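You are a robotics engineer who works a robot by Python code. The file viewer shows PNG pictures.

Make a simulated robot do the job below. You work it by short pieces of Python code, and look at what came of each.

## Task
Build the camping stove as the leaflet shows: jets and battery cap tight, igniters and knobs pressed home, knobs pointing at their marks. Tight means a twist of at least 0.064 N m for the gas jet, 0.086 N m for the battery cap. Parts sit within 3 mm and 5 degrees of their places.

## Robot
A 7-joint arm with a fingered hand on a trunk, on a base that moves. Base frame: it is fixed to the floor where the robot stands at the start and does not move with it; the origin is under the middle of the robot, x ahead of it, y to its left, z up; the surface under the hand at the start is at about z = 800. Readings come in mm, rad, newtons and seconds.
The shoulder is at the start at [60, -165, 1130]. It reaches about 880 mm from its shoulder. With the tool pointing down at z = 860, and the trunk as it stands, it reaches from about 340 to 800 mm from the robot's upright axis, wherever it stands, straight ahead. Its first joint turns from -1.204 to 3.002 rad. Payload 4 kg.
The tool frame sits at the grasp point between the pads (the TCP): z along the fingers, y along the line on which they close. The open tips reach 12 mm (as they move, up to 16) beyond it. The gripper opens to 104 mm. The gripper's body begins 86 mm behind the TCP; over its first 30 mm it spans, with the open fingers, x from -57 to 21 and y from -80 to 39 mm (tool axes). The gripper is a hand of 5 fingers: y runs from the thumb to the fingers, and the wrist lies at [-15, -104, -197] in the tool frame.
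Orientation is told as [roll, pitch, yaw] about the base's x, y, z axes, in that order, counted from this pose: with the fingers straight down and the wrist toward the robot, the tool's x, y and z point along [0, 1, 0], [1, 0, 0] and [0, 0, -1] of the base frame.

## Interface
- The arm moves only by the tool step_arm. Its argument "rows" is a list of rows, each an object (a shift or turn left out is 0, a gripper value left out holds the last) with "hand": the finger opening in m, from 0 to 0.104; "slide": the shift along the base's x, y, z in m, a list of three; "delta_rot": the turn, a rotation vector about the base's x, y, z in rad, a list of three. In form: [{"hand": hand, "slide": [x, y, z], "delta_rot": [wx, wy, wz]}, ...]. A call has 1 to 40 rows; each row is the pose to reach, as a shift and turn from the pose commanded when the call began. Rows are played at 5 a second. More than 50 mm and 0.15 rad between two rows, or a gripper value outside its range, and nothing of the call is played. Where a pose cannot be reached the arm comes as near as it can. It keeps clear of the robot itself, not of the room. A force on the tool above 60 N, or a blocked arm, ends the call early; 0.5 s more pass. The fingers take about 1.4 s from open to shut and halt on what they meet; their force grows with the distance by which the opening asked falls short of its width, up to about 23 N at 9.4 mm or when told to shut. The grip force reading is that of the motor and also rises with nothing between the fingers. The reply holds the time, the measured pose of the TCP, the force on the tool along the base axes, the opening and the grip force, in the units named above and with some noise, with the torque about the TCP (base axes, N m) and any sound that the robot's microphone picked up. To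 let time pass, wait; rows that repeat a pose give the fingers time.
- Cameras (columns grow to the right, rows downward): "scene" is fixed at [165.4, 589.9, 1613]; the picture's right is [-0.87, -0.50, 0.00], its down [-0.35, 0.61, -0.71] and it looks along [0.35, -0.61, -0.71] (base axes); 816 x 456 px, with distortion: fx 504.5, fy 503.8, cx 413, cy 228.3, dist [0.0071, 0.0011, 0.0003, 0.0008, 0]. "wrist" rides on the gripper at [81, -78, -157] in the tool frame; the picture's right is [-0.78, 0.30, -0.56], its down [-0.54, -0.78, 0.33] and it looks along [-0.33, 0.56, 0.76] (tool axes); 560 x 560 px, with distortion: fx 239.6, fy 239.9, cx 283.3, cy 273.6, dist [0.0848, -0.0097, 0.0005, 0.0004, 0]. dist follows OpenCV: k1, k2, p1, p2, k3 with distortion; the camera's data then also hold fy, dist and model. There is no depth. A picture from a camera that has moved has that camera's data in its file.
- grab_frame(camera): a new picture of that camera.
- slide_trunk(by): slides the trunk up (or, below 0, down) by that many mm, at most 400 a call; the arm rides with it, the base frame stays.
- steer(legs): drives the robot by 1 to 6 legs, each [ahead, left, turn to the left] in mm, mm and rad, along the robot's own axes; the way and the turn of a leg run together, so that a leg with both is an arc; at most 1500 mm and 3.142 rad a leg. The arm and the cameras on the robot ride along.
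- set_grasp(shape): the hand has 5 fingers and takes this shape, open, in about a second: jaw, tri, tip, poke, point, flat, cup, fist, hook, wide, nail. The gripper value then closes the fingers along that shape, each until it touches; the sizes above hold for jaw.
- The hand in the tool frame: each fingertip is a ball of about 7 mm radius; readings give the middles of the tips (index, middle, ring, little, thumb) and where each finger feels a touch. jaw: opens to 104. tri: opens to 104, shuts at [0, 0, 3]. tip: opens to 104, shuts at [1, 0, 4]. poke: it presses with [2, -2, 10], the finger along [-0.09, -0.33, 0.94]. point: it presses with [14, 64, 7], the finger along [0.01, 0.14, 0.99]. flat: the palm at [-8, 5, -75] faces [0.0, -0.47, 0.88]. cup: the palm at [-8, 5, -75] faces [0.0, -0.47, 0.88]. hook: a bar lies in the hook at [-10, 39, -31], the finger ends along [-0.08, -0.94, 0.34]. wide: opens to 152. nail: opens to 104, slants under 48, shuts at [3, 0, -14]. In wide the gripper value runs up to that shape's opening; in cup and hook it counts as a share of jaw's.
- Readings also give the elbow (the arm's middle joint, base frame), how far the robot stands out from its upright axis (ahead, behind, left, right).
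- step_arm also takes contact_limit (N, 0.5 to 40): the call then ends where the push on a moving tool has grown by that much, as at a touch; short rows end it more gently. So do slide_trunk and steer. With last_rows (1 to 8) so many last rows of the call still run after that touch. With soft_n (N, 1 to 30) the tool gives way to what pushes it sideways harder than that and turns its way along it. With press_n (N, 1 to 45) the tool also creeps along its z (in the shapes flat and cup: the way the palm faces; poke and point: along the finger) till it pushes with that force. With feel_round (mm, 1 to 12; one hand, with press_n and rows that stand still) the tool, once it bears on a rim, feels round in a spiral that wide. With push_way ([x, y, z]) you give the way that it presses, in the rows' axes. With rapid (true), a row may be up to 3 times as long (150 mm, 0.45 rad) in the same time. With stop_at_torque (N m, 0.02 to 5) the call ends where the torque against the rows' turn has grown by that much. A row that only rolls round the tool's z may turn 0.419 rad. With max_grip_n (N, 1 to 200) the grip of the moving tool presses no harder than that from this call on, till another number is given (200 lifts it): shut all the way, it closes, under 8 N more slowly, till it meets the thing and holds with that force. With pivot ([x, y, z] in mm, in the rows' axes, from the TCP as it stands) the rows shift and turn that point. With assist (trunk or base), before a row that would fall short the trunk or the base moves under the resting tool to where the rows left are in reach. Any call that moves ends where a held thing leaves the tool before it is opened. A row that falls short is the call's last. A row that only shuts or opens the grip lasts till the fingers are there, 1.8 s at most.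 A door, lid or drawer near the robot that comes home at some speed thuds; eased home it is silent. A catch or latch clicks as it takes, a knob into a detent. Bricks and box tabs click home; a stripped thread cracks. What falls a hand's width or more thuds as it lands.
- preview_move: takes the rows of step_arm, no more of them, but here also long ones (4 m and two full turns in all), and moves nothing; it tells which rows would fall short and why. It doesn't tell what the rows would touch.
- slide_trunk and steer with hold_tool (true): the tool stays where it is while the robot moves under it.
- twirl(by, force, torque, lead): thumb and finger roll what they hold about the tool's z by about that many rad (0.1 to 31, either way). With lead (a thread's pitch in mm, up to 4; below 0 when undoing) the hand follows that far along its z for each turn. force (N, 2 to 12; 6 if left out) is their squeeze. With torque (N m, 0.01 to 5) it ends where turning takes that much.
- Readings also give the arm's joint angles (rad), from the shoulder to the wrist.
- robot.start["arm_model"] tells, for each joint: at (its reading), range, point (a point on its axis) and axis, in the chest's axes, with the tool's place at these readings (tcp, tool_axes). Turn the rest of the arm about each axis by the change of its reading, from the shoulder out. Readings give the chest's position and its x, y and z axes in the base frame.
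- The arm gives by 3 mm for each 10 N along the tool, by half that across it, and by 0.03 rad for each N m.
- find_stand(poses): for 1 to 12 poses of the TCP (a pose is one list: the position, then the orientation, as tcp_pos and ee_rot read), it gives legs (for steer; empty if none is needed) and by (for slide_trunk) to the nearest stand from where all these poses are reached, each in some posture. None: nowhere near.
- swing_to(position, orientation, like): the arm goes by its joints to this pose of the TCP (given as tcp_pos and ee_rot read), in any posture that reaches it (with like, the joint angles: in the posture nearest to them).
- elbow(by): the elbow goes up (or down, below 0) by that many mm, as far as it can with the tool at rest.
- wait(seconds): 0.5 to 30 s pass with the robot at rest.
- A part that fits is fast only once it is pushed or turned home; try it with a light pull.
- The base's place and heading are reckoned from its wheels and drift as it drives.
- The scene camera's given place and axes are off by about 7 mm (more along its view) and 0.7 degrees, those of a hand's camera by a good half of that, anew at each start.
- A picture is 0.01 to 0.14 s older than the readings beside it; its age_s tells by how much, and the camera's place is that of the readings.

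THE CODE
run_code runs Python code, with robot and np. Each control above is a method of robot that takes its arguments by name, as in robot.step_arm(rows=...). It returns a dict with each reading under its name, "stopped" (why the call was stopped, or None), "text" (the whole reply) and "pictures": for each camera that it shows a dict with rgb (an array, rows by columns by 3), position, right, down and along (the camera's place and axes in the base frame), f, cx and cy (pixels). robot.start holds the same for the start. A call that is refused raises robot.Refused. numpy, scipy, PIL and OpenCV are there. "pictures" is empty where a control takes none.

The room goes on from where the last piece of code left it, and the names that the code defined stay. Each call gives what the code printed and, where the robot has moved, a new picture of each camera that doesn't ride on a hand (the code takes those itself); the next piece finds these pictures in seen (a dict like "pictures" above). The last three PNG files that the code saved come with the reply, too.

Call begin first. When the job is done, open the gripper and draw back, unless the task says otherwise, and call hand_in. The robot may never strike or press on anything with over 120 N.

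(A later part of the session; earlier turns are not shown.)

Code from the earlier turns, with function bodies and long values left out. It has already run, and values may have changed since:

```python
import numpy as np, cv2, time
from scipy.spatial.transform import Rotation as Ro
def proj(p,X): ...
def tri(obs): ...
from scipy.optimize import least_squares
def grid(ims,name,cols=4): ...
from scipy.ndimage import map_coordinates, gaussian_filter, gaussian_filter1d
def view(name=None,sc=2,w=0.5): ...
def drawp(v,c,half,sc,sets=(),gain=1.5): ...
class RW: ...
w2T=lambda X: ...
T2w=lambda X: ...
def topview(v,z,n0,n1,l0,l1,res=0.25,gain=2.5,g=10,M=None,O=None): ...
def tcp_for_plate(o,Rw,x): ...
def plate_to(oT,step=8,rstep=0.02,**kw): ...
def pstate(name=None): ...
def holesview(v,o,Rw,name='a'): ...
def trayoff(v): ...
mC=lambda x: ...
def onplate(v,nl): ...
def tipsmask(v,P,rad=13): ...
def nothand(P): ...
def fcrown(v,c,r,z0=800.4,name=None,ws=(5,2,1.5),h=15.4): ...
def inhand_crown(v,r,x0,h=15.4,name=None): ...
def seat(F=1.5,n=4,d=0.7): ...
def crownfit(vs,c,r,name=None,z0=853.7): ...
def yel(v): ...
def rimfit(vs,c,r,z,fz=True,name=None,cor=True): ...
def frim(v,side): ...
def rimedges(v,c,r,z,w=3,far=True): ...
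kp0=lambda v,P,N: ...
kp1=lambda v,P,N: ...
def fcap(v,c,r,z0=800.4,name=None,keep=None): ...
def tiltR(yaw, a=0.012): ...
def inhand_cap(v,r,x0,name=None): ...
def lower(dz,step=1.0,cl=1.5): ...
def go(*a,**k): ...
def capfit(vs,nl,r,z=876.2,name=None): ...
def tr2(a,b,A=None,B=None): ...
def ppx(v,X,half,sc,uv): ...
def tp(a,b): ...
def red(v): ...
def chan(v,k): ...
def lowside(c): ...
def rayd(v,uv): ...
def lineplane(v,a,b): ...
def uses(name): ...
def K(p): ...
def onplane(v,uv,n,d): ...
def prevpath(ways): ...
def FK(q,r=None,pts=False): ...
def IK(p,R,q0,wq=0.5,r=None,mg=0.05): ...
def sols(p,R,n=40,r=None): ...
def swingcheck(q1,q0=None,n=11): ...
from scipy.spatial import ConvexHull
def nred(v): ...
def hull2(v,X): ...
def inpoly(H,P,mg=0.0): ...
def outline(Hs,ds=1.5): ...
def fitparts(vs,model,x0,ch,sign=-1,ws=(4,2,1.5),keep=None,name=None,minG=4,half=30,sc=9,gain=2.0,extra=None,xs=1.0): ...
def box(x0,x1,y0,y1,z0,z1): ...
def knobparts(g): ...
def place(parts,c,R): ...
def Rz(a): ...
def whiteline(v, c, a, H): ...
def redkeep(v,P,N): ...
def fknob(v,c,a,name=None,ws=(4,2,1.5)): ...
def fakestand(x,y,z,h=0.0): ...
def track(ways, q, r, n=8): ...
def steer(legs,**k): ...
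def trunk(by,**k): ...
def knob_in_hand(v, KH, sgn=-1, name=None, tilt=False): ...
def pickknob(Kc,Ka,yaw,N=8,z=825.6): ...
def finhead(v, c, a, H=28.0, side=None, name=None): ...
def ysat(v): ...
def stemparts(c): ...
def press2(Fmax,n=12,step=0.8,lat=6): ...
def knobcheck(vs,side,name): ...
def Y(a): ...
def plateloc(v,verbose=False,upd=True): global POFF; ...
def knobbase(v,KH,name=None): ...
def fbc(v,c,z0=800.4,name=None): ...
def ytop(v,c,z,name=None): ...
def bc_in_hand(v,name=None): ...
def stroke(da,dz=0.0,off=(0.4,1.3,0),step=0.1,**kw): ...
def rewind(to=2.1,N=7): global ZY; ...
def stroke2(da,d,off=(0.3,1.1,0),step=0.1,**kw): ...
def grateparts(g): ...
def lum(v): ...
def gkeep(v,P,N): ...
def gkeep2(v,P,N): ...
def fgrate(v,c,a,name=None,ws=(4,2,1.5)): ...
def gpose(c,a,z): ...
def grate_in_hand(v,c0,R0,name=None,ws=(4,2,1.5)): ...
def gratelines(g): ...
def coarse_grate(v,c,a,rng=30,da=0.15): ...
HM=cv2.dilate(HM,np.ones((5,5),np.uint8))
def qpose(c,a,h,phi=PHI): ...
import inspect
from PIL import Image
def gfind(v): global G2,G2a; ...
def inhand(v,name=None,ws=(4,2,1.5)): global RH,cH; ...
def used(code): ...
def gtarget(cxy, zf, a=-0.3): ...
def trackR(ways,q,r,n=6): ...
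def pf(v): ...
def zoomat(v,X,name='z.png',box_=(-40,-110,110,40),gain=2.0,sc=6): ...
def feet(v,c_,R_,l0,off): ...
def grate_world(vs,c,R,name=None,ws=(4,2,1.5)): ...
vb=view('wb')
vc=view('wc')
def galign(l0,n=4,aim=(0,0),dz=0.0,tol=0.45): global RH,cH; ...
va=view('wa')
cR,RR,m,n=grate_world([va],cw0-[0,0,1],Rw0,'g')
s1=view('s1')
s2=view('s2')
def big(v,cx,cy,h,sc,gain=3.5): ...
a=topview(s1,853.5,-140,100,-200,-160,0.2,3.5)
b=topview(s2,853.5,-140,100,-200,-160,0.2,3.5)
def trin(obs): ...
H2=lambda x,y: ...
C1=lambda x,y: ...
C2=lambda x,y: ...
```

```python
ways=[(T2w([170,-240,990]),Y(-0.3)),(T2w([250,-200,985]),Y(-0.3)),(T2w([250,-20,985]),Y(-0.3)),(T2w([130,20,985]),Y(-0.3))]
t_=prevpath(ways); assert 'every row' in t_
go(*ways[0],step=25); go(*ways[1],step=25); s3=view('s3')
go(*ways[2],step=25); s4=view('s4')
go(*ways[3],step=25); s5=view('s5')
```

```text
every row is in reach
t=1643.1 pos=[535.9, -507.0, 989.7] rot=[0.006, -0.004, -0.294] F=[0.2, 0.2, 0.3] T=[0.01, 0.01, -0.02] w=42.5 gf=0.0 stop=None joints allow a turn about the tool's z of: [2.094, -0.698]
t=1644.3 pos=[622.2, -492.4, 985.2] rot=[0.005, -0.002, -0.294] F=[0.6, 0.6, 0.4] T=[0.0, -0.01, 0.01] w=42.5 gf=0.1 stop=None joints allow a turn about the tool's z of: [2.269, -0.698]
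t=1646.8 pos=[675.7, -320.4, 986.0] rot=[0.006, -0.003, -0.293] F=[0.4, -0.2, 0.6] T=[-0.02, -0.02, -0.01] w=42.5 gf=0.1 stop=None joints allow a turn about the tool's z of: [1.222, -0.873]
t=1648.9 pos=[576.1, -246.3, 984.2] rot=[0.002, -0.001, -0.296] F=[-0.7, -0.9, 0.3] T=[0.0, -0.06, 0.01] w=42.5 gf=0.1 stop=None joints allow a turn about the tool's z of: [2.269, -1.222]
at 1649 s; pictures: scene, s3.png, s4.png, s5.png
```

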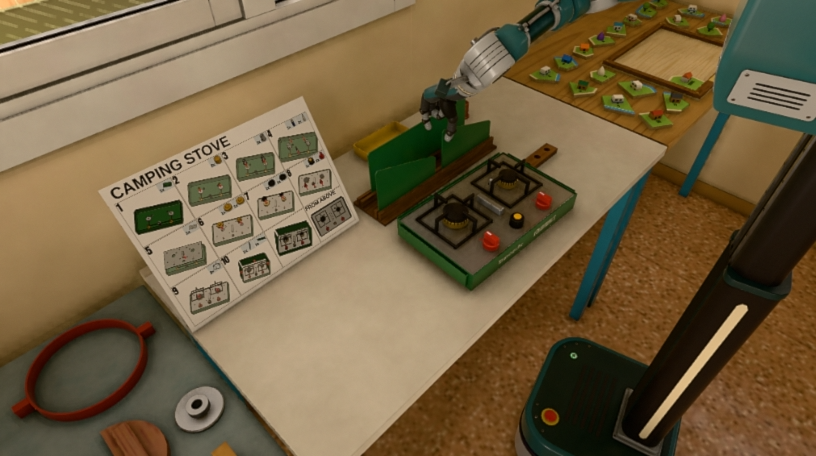

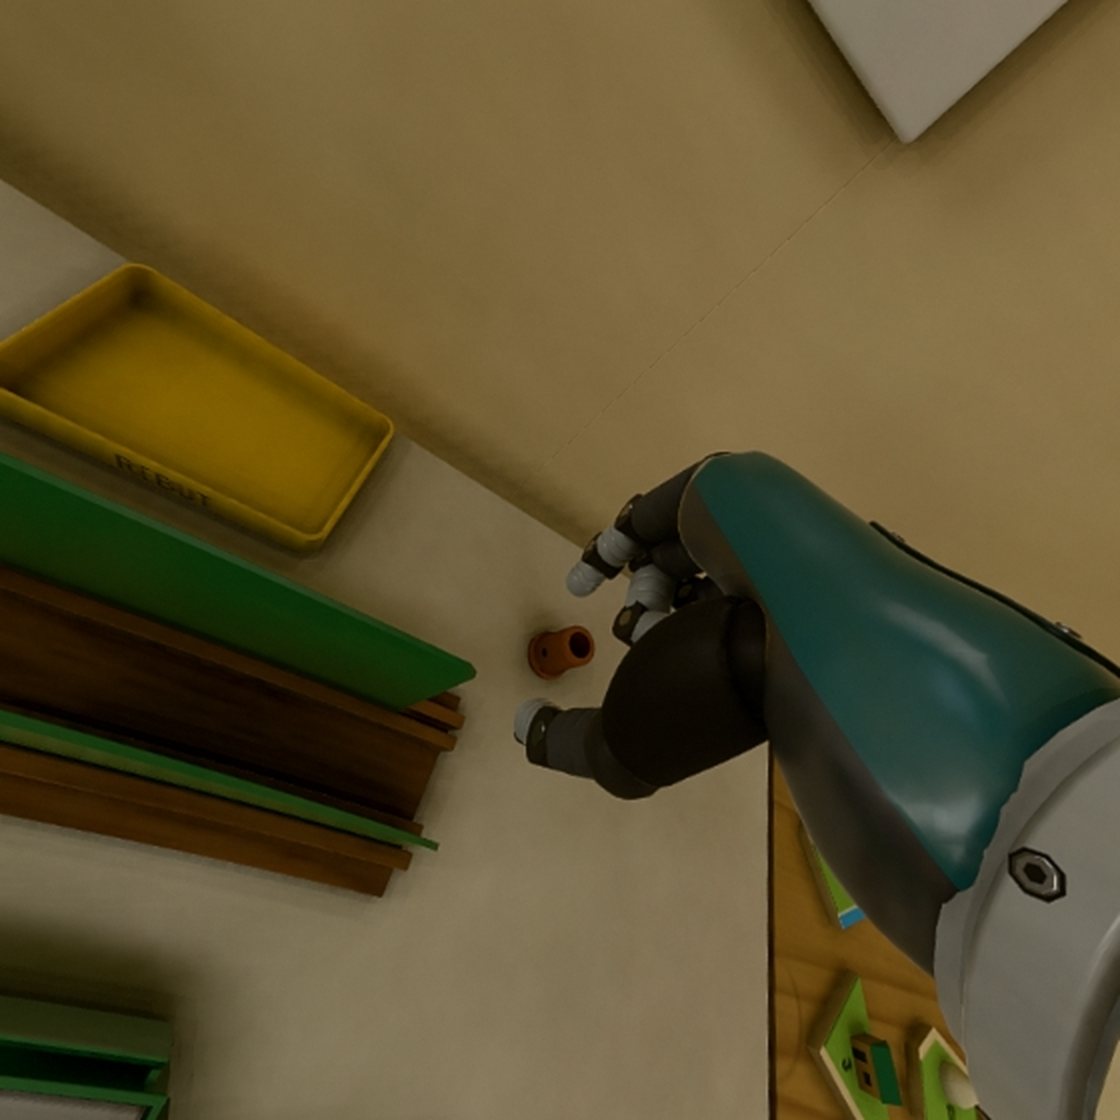

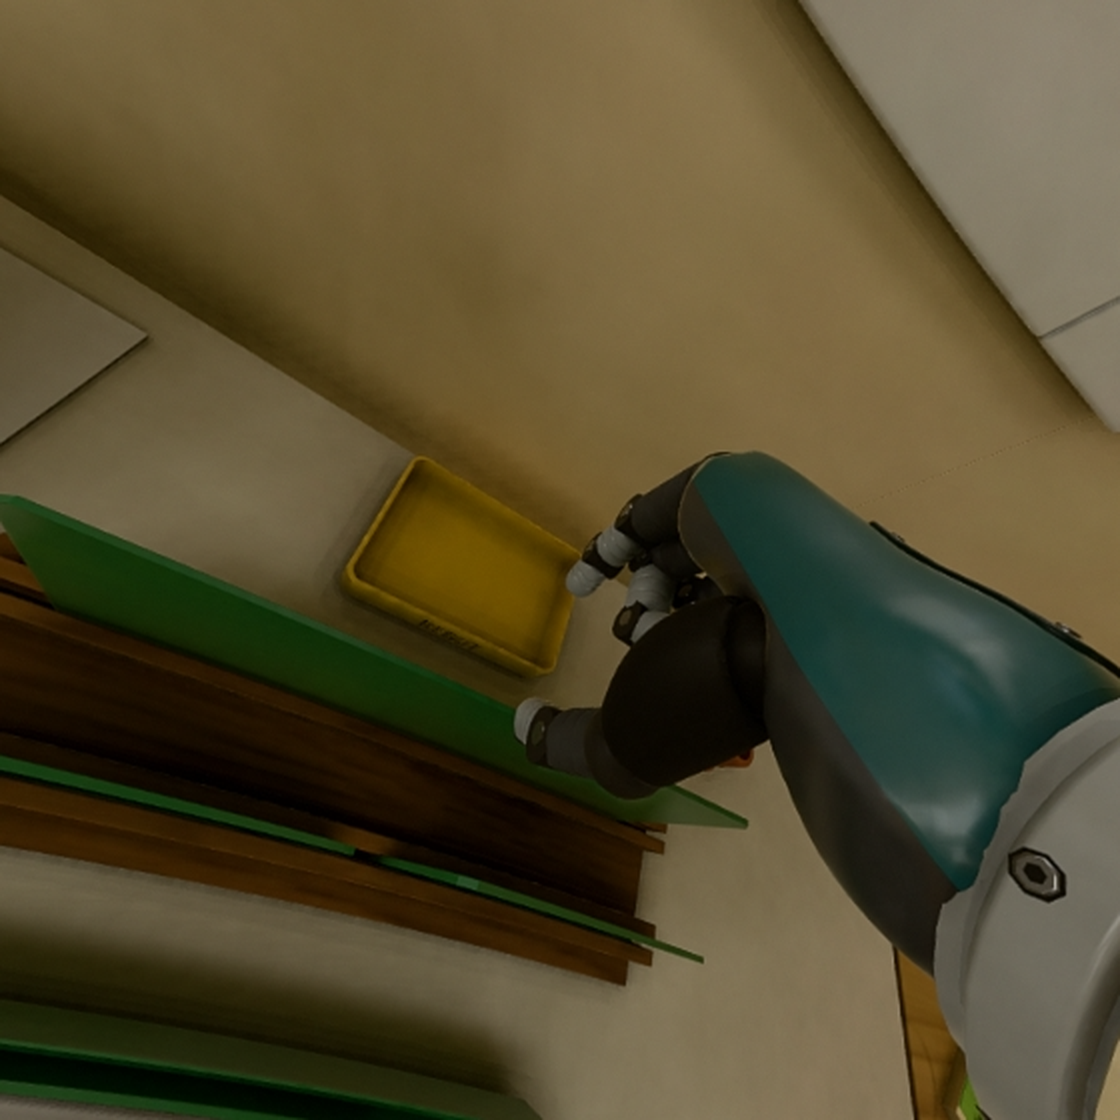

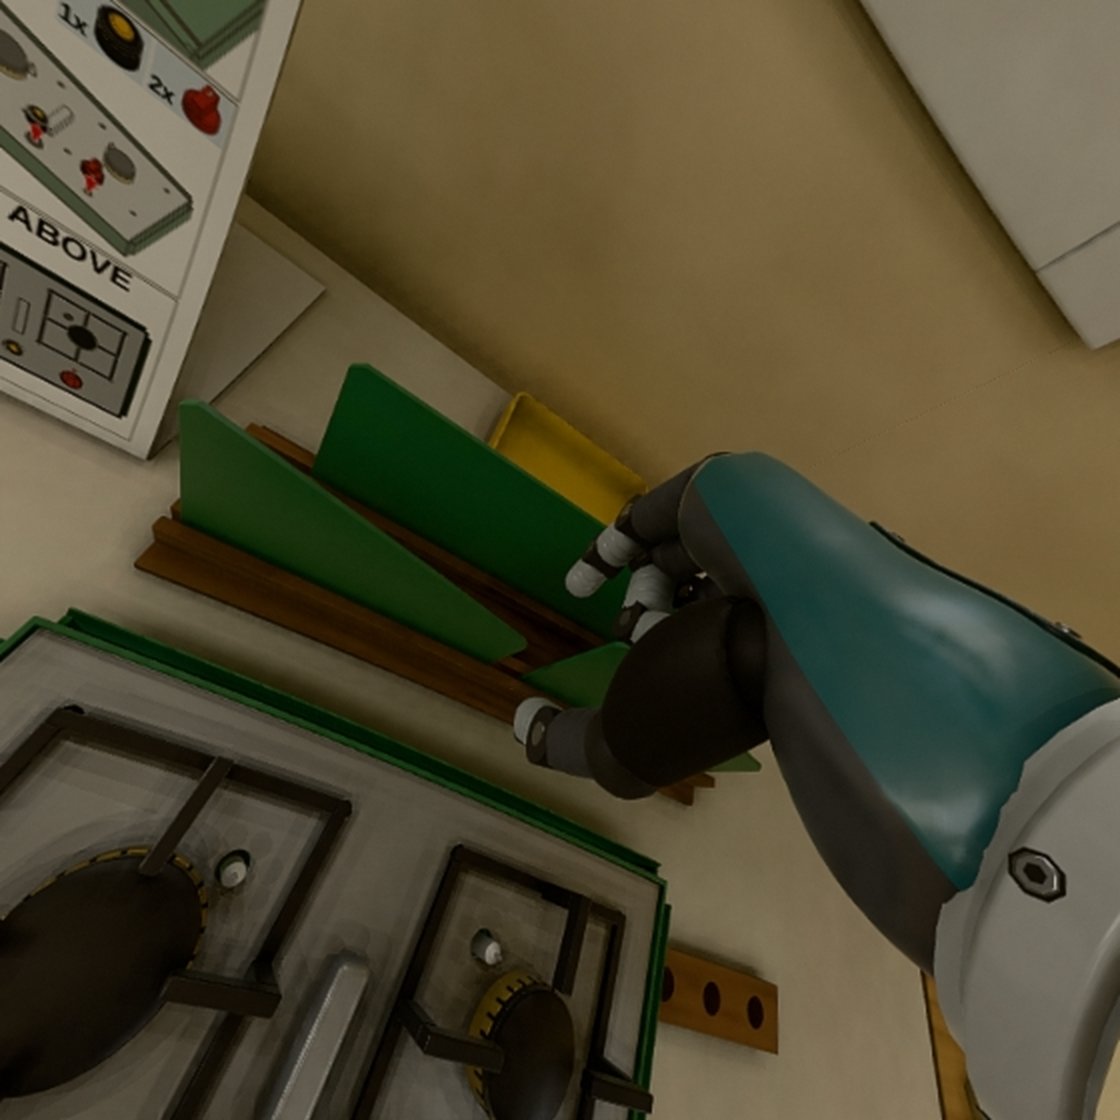

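```python
def plate3(poly,t):
    poly=np.array(poly,float); return np.vstack([np.c_[poly[:,0],np.full(len(poly),s*t/2),poly[:,1]] for s in(-1,1)])
def sidepoly(g):
    L,H1,H2,c1,c2,c3,c4,t=g
    return plate3([(L/2,0),(L/2,H1-c1),(L/2-c2,H1),(-L/2+c3,H2),(-L/2,H2-c4),(-L/2,0)],t)
def backpoly(g):
    L,H,c,t=g
    return plate3([(L/2,0),(L/2,H-c),(L/2-c,H),(-L/2+c,H),(-L/2,H-c),(-L/2,0)],t)
# local: x along the plate (+x = tall end), y = thickness, z up.  In the rack local x = +l, local y = -n
def shpose(n,l,z,yaw=0,lean=0,rock=0):
    return T2w([n,l,z]),Rz(-0.3+np.pi/2+yaw)@Ro.from_rotvec([lean,rock,0]).as_matrix()
def cedge(v,P,N,w,minG=2.5):
    s=np.arange(-w,w+.01,0.1); xy=P[:,None]+s[None,:,None]*N[:,None]; G=0
    im=np.sqrt(v['rgb'].astype(float)+2)*16
    for k in range(3):
        G=G+(gaussian_filter1d(map_coordinates(im[...,k],[xy[...,1],xy[...,0]],order=1,mode='nearest'),6,axis=1,order=1,mode='nearest')*10)**2
    G=np.sqrt(G); i=G.argmax(1); ok=(G.max(1)>minG)&(i>2)&(i<len(s)-3)
    return xy[np.arange(len(P)),i],ok
def fitconv(vs,model,x0,keep=None,ws=(5,3,1.5),name=None,xs=1.0,extra=None,minG=2.5,half=None,sc=2,hm=True):
    # model(x)-> list of convex point sets (no mutual hiding other than by keep)
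    x=np.array(x0,float)
    for w in ws:
        Es=[]
        for j,v in enumerate(vs):
            EE=[]
            for k,X in enumerate(model(x)):
                P,N,I=outline([hull2(v,X)],2.0)
                m=(P.min(1)>6)&(P.max(1)<553); P,N=P[m],N[m]
                Q=np.round(P).astype(int); m=(HM[Q[:,1],Q[:,0]]==0) if hm else np.ones(len(P),bool)
                if keep is not None and len(P): m&=keep(v,k,P,N,x)
                if m.any(): E,ok=cedge(v,P[m],N[m],w,minG); EE.append(E[ok])
                else: EE.append(np.zeros((0,2)))
            Es.append(EE)
        def f(y):
            M=model(y); o=[inpoly(hull2(v,M[k]),E) for v,EE in zip(vs,Es) for k,E in enumerate(EE) if len(E)]
            if extra: o.append(extra(y))
            return np.concatenate(o)
        s=least_squares(f,x,loss='cauchy',f_scale=0.5,x_scale=xs); x=s.x
    if name:
        ims=[]
        for v,EE in zip(vs,Es):
            P=np.vstack([outline([hull2(v,X)],3)[0] for X in model(x)]); P=P[(P.min(1)>0)&(P.max(1)<560)]
            E=[e for e in EE if len(e)]
            ims.append(drawp(v,np.array([280,280]) if half is None else (P.max(0)+P.min(0))/2,half or 280,sc,[(P,(0,255,255))]+([(np.vstack(E),(255,0,0))] if E else []),2.5))
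        grid(ims,name,min(3,len(ims)))
    return x,float(np.median(np.abs(s.fun))),len(s.fun)
ZR=807
def rackmodel(x):
    g=x[:8]; gb=x[8:12]
    return [place(sidepoly(g),*shpose(x[12],x[13],ZR,x[14],x[15])),place(sidepoly(g),*shpose(x[16],x[17],ZR,x[18],x[19])),place(backpoly(gb),*shpose(x[20],x[21],ZR,x[22],x[23]))]
x0=[186,129,73,6,6,6,6,3, 338,129,6,3, 174,-131,0.025,0, 167,83,0.025,0, 235,-20,0.025,0]
ims=[]
for v_ in (s1,s2,va,s4,s5,vb):
    P=np.vstack([outline([hull2(v_,X)],3)[0] for X in rackmodel(np.array(x0,float))]); P=P[(P.min(1)>0)&(P.max(1)<560)]
    ims.append(drawp(v_,np.array([280,280]),280,1,[(P,(0,255,255))],2.5))
grid(ims,'z',3)
```

```text
at 1649 s; pictures: z.png
```

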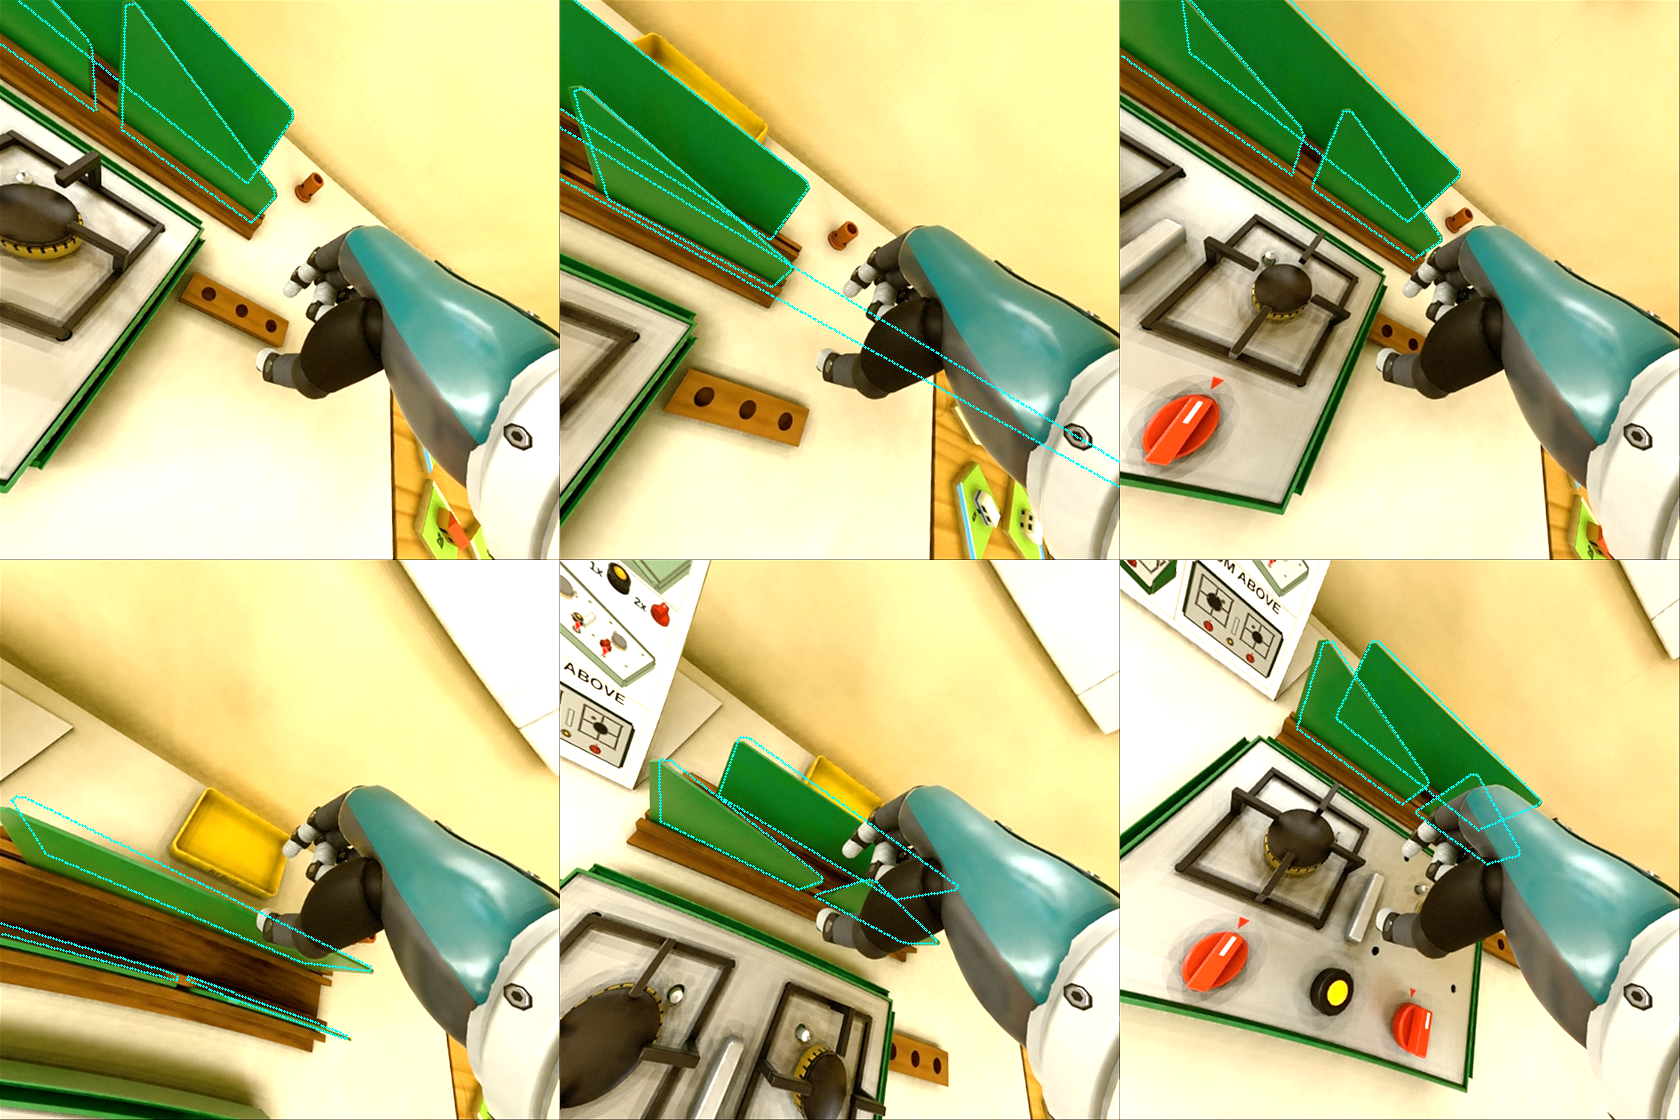

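```python
FU=225.; CU=np.array([283.3,273.6])
_u,_v=np.meshgrid(np.arange(560.),np.arange(560.))
_d=np.stack([(_u-CU[0])/FU,(_v-CU[1])/FU,np.ones_like(_u)],-1).reshape(-1,3)
_X=s1['position']+100*_d@np.array([s1['right'],s1['down'],s1['along']])
UMAP=proj(s1,_X).reshape(560,560,2).astype(np.float32)
UOK=(UMAP.min(2)>4)&(UMAP.max(2)<555)
def und(v,hm=None):
    u={k:v[k] for k in('position','right','down','along','p','Rt') if k in v}
    u['rgb']=cv2.remap(v['rgb'],UMAP[...,0],UMAP[...,1],cv2.INTER_CUBIC)
    u['ok']=UOK&(cv2.remap((HM if hm is None else hm).astype(np.uint8),UMAP[...,0],UMAP[...,1],cv2.INTER_NEAREST)==0); return u
def pin(u,X):
    c=(np.atleast_2d(X)-u['position'])@np.array([u['right'],u['down'],u['along']]).T
    return c[:,:2]/c[:,2:]*FU+CU
def pray(u,P):
    d=np.c_[(np.atleast_2d(P)-CU)/FU,np.ones(len(np.atleast_2d(P)))]; return d@np.array([u['right'],u['down'],u['along']])
def phull(u,X):
    d=(X-u['position'])@u['along']; z0=25
    if (d<z0).any():
        A=X[d>=z0]; B=X[d<z0]; da=d[d>=z0]; db=d[d<z0]
        if len(A)==0: return None
        X=np.vstack([A]+[a+(b-a)*(x-z0)/(x-y) for a,x in zip(A,da) for b,y in zip(B,db)])
    U=pin(u,X); return U[ConvexHull(U).vertices]
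def fitconv(us,model,x0,keep=None,ws=(5,3,1.5),name=None,xs=1.0,extra=None,minG=2.5,half=None,sc=1,ncol=3):
    x=np.array(x0,float)
    for w in ws:
        Es=[]
        for j,u in enumerate(us):
            EE=[]; M=model(x)
            for k,X in enumerate(M):
                H=phull(u,X); E=np.zeros((0,2))
                if H is not None:
                    P,N,I=outline([H],2.0)
                    m=(P.min(1)>6)&(P.max(1)<553); P,N=P[m],N[m]
                    Q=np.round(P).astype(int); m=u['ok'][Q[:,1],Q[:,0]]
                    if keep is not None and len(P): m&=keep(u,k,P,N,M)
                    if m.any(): E,ok=cedge(u,P[m],N[m],w,minG); E=E[ok]
                EE.append(E)
            Es.append(EE)
        def f(y):
            M=model(y); o=[inpoly(phull(u,M[k]),E) for u,EE in zip(us,Es) for k,E in enumerate(EE) if len(E)]
            if extra: o.append(extra(y))
            return np.concatenate(o)
        s=least_squares(f,x,loss='cauchy',f_scale=0.5,x_scale=xs); x=s.x
    if name:
        ims=[]
        for u,EE in zip(us,Es):
            Hs=[phull(u,X) for X in model(x)]
            P=np.vstack([outline([H],4)[0] for H in Hs if H is not None]); P=P[(P.min(1)>0)&(P.max(1)<560)]
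            E=[e for e in EE if len(e)]
            ims.append(drawp(u,np.array([280,280]) if half is None else (P.max(0)+P.min(0))/2,half or 280,sc,[(P,(0,255,255))]+([(np.vstack(E),(255,0,0))] if E else []),2.5))
        grid(ims,name,min(ncol,len(ims)))
    return x,float(np.median(np.abs(s.fun))),len(s.fun)
def zon(u,P,X):
    # height where the rays meet the plate's mid plane
    c=X.mean(0); nrm=np.linalg.svd(X-c)[2][2]; D=pray(u,P); t=((c-u['position'])@nrm)/(D@nrm); return u['position']+D*t[:,None]
def rackkeep(u,k,P,N,M):
    c=M[k].mean(0); nrm=np.linalg.svd(M[k]-c)[2][2]; m=np.ones(len(P),bool)
    if abs((c-u['position'])@nrm)>25: m&=zon(u,P,M[k])[:,2]>836
    if k==2:
        for j in range(len(M)):
            H=phull(u,M[j])
            if j!=2 and H is not None: m&=inpoly(H,P)>3
    return m
x0=[186,129,73,6,6,6,6,3, 338,129,6,3, 175,-132,0.04,0, 165,81,0.04,0, 233,-22,0.04,0]
US=[und(v_) for v_ in (s1,s2,va,s3,s4,s5,vb,vc)]
xs=np.ones(24); xs[[14,15,18,19,22,23]]=0.01
xR,m,n=fitconv(US,rackmodel,x0,rackkeep,(7,5,3,2,1.5),'z',xs,ncol=3)
print(xR[:8],xR[8:12],xR[12:16],xR[16:20],xR[20:],m,n,sep='\n')
```

```text
Traceback (most recent call last):
  File "code232", line 67, in <module>
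    xR,m,n=fitconv(US,rackmodel,x0,rackkeep,(7,5,3,2,1.5),'z',xs,ncol=3)
           ~~~~~~~^^^^^^^^^^^^^^^^^^^^^^^^^^^^^^^^^^^^^^^^^^^^^^^^^^^^^^
  File "code232", line 35, in fitconv
    if keep is not None and len(P): m&=keep(u,k,P,N,M)
                                       ~~~~^^^^^^^^^^^
  File "code232", line 57, in rackkeep
    c=M[k].mean(0); nrm=np.linalg.svd(M[k]-c)[2][2]; m=np.ones(len(P),bool)
      ^^^^^^^^^
AttributeError: 'list' object has no attribute 'mean'
at 1649 s; pictures: none, as the robot has not moved
```

```python
def put(X,c,R): return X@R.T+c
def rackmodel(x):
    g=x[:8]; gb=x[8:12]
    return [put(sidepoly(g),*shpose(x[12],x[13],ZR,x[14],x[15])),put(sidepoly(g),*shpose(x[16],x[17],ZR,x[18],x[19])),put(backpoly(gb),*shpose(x[20],x[21],ZR,x[22],x[23]))]
xR,m,n=fitconv(US,rackmodel,x0,rackkeep,(7,5,3,2,1.5),'z',xs,ncol=3)
print(xR[:8],xR[8:12],xR[12:16],xR[16:20],xR[20:],m,n,sep='\n')
```

```text
[194.092 130.4    74.853   8.638   8.214   8.688   9.276   2.03 ]
[339.649 130.42    5.563  -3.178]
[ 176.11  -130.782    0.034   -0.009]
[166.729  84.152   0.034  -0.023]
[222.107 -20.918   0.049   0.055]
0.22723046314364836
2234
at 1649 s; pictures: z.png
```

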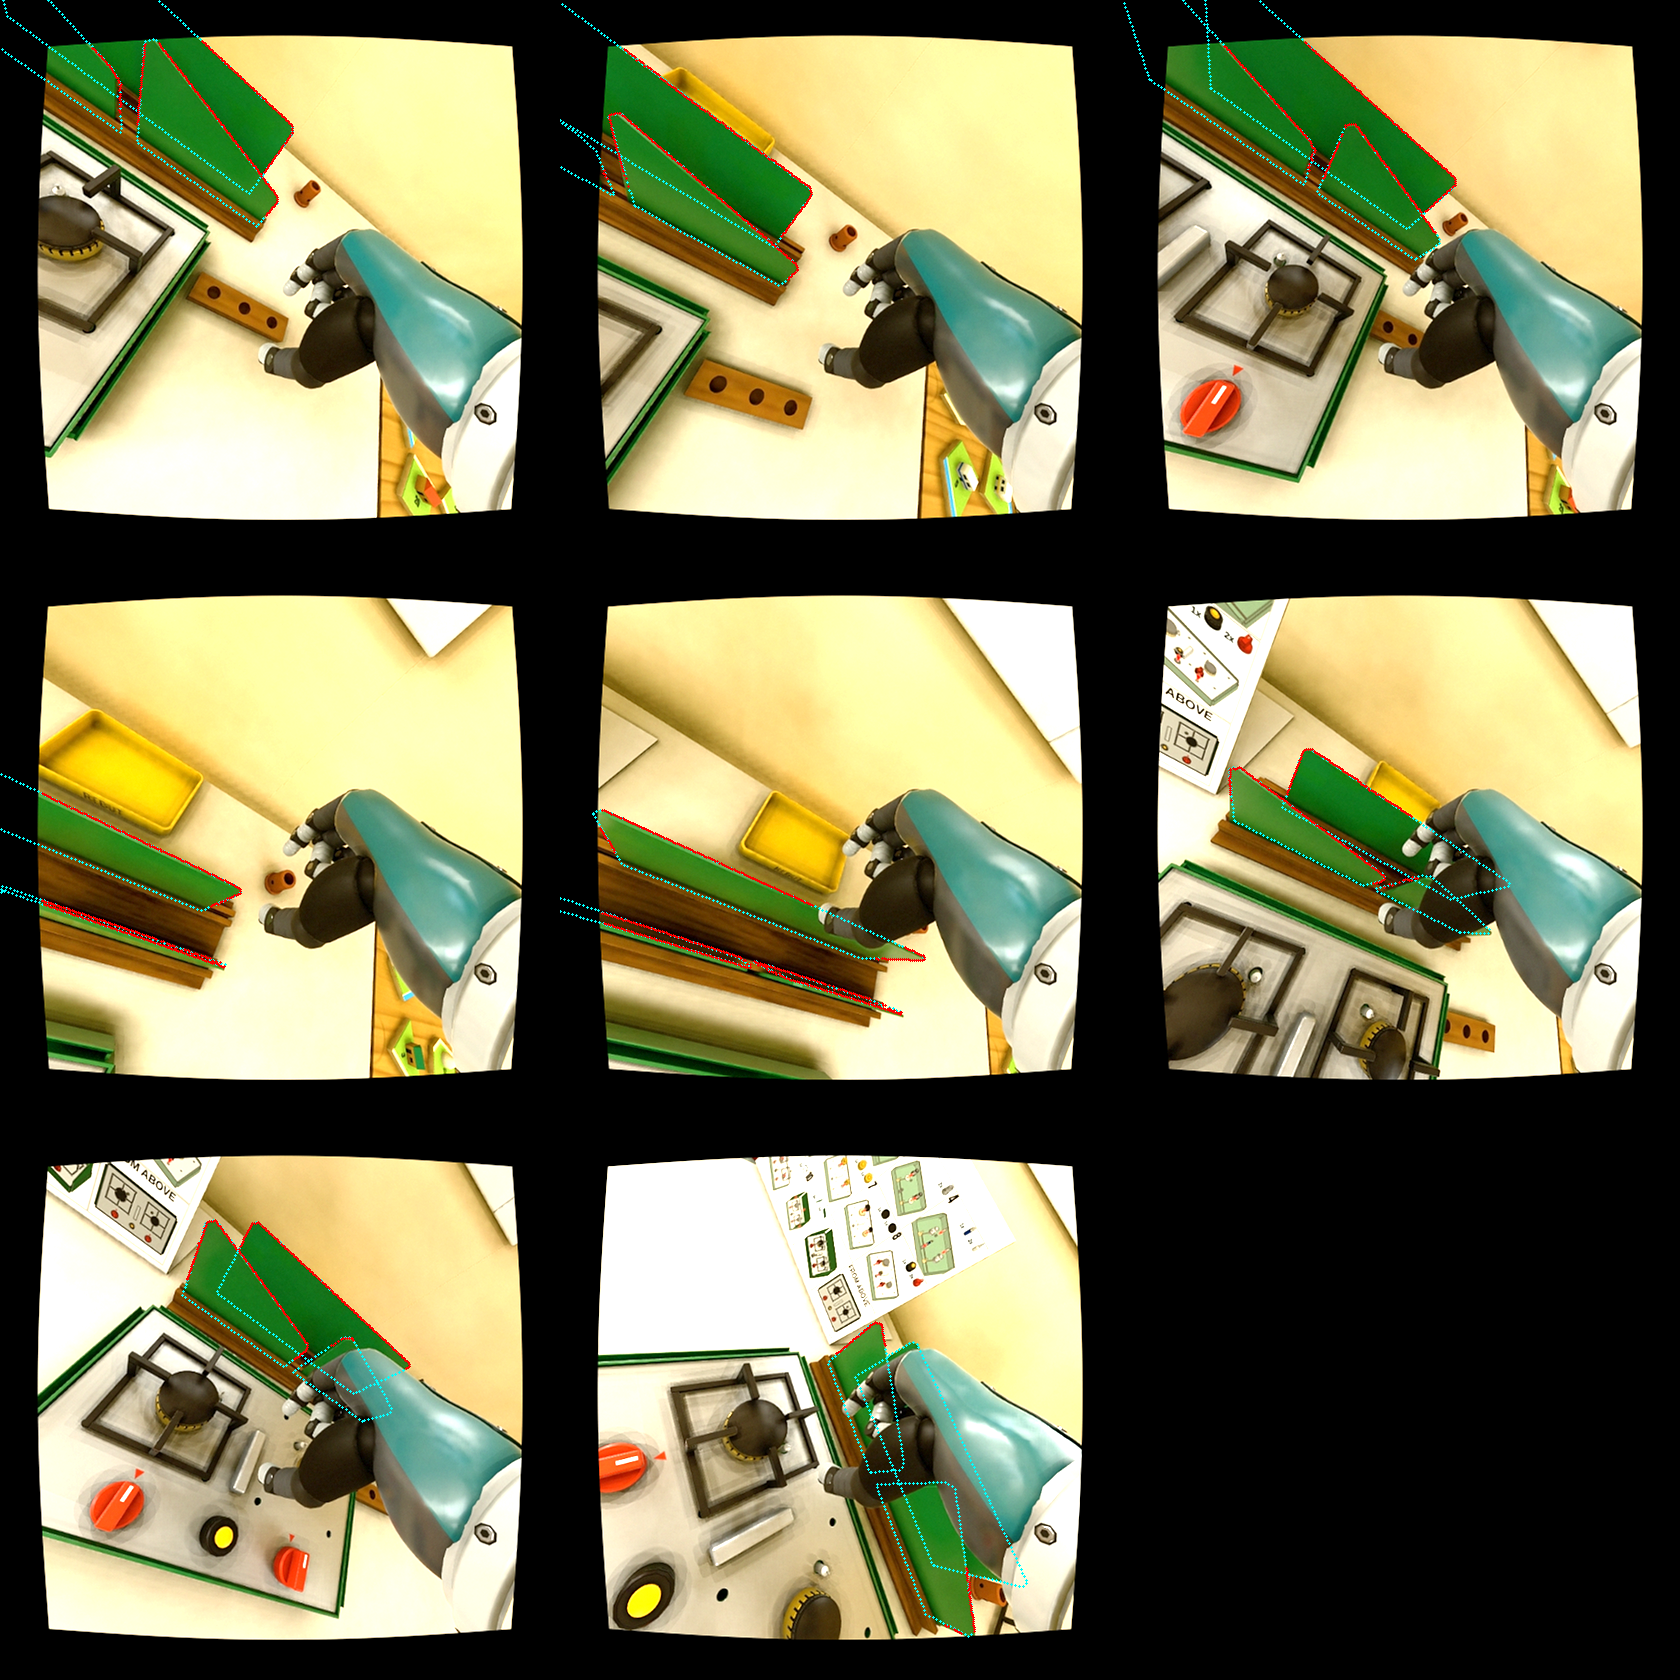

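```python
a=topview(s4,937,160,185,-70,-20,0.06,3.0,g=5); b=topview(s4,937,220,245,100,150,0.06,3.0,g=5); c=topview(s3,937,220,245,-150,-100,0.06,3.0,g=5)
Image.fromarray(np.vstack([a,b,c])).save('t.png')
def ex(y): return np.r_[(y[7]-2.6)*50,(y[11]-2.6)*50,(y[3:7]-y[10])*1.0]
x1=xR.copy(); x1[7]=x1[11]=2.6; x1[20]=231; x1[23]=0.0; x1[22]=0.034
US=[und(v_) for v_ in (s1,s2,va,s5,vb,vc,s3,s4)]
def rk2(u,k,P,N,M):
    c=M[k].mean(0); nrm=np.linalg.svd(M[k]-c)[2][2]
    if abs((c-u['position'])@nrm)<25: return np.zeros(len(P),bool)
    return rackkeep(u,k,P,N,M)
xR,m,n=fitconv(US,rackmodel,x1,rk2,(7,5,3,2,1.5),'z',xs,extra=ex,ncol=3)
print(xR[:8],xR[8:12],xR[12:16],xR[16:20],xR[20:],m,n,sep='\n')
```

```text
[190.245 131.075  76.551   6.331   6.354   6.      6.206   2.601]
[339.762 130.528   5.834   2.601]
[ 167.935 -131.432    0.048    0.057]
[156.531  83.978   0.051   0.064]
[220.995 -20.987   0.049   0.065]
0.11208585840316232
1799
at 1649 s; pictures: t.png, z.png
```

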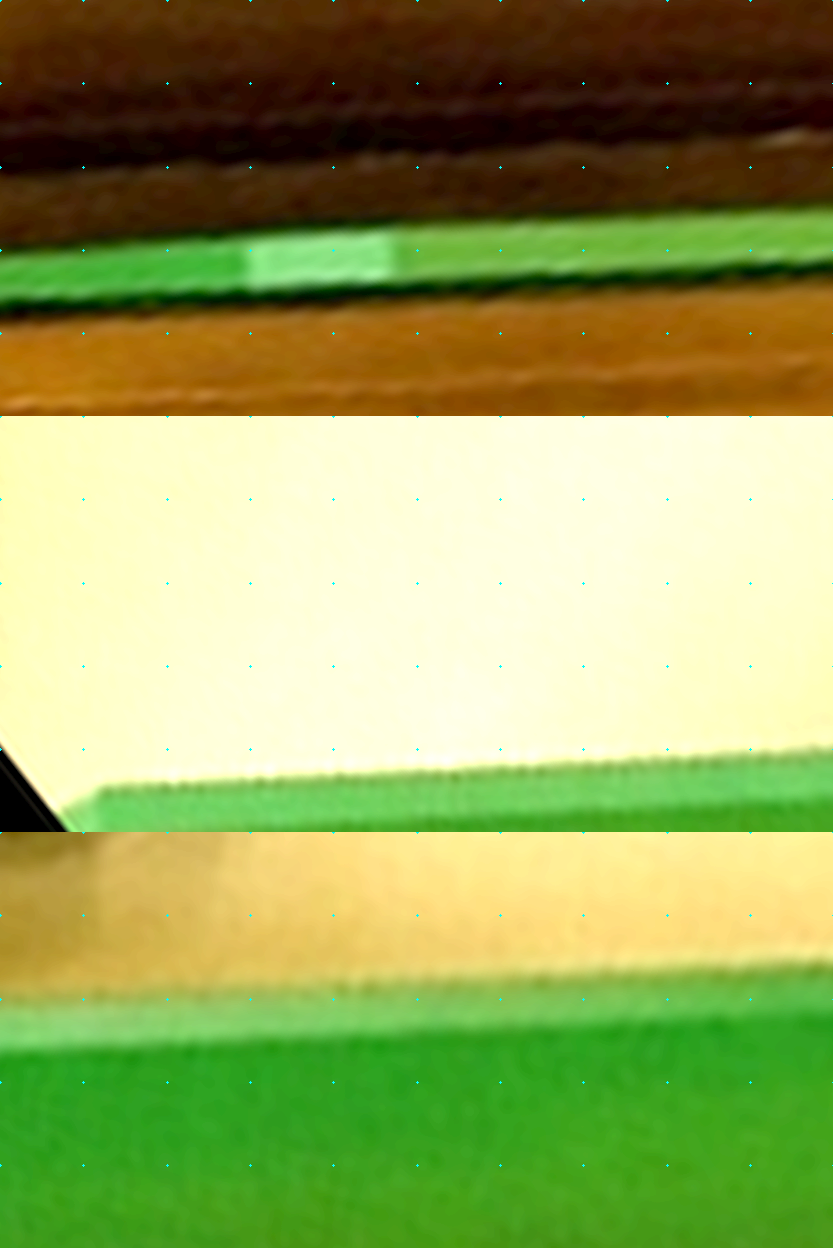

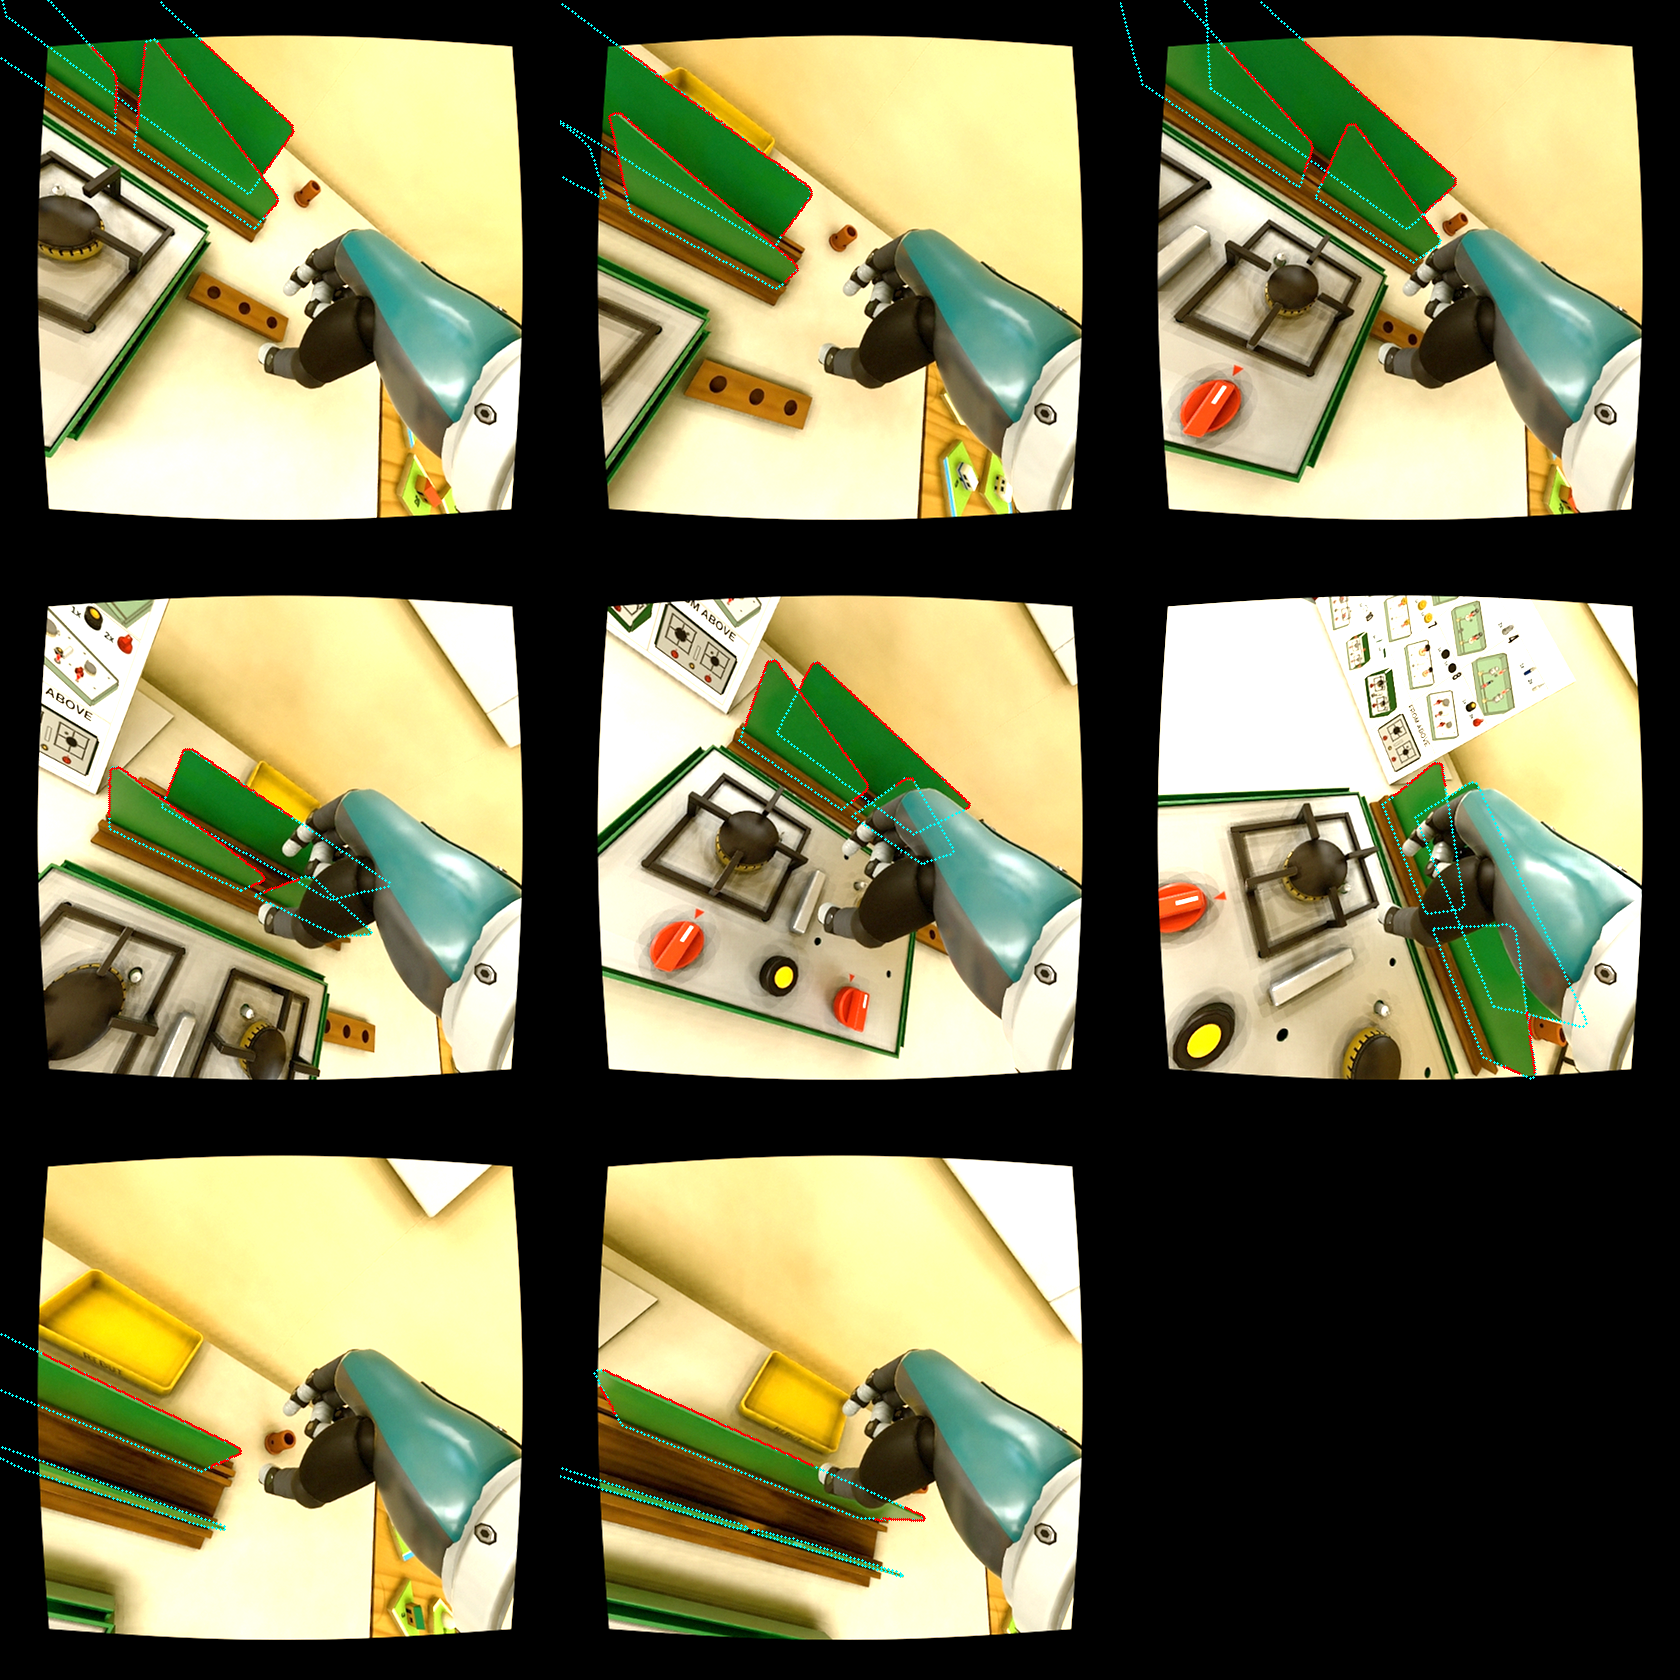

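```python
def ex(y): return np.r_[(y[7]-3)*50,(y[11]-3)*50,(y[3:7]-6)*10.0,(y[10]-6)*10]
xR,m,n=fitconv(US,rackmodel,xR,rk2,(2,1.5),None,xs,extra=ex)
print(xR[:8],xR[8:12],xR[12:16],xR[16:20],xR[20:],m,n,sep='\n')
SG=xR[:8].copy(); BKG=xR[8:12].copy()
a=topview(s2,849.5,60,100,-195,-160,0.06,3.2,g=5); b=topview(s1,849.5,-140,-100,-195,-160,0.06,3.2,g=5); c=topview(s1,849.5,60,100,-195,-160,0.06,3.2,g=5)
Image.fromarray(np.hstack([a,b,c])).save('t.png')
print(w2T(s1['position']),w2T(s2['position']),w2T(s5['position']))
```

```text
[189.974 131.011  76.501   6.011   6.016   6.002   6.004   3.   ]
[339.759 130.466   5.984   3.   ]
[ 167.996 -131.447    0.047    0.055]
[156.57   83.985   0.05    0.062]
[221.793 -20.944   0.049   0.058]
0.1117653552829232
1801
[ -77.095 -182.454 1088.268] [  33.734 -181.918 1118.624] [  55.738  101.031 1137.985]
at 1649 s; pictures: t.png
```

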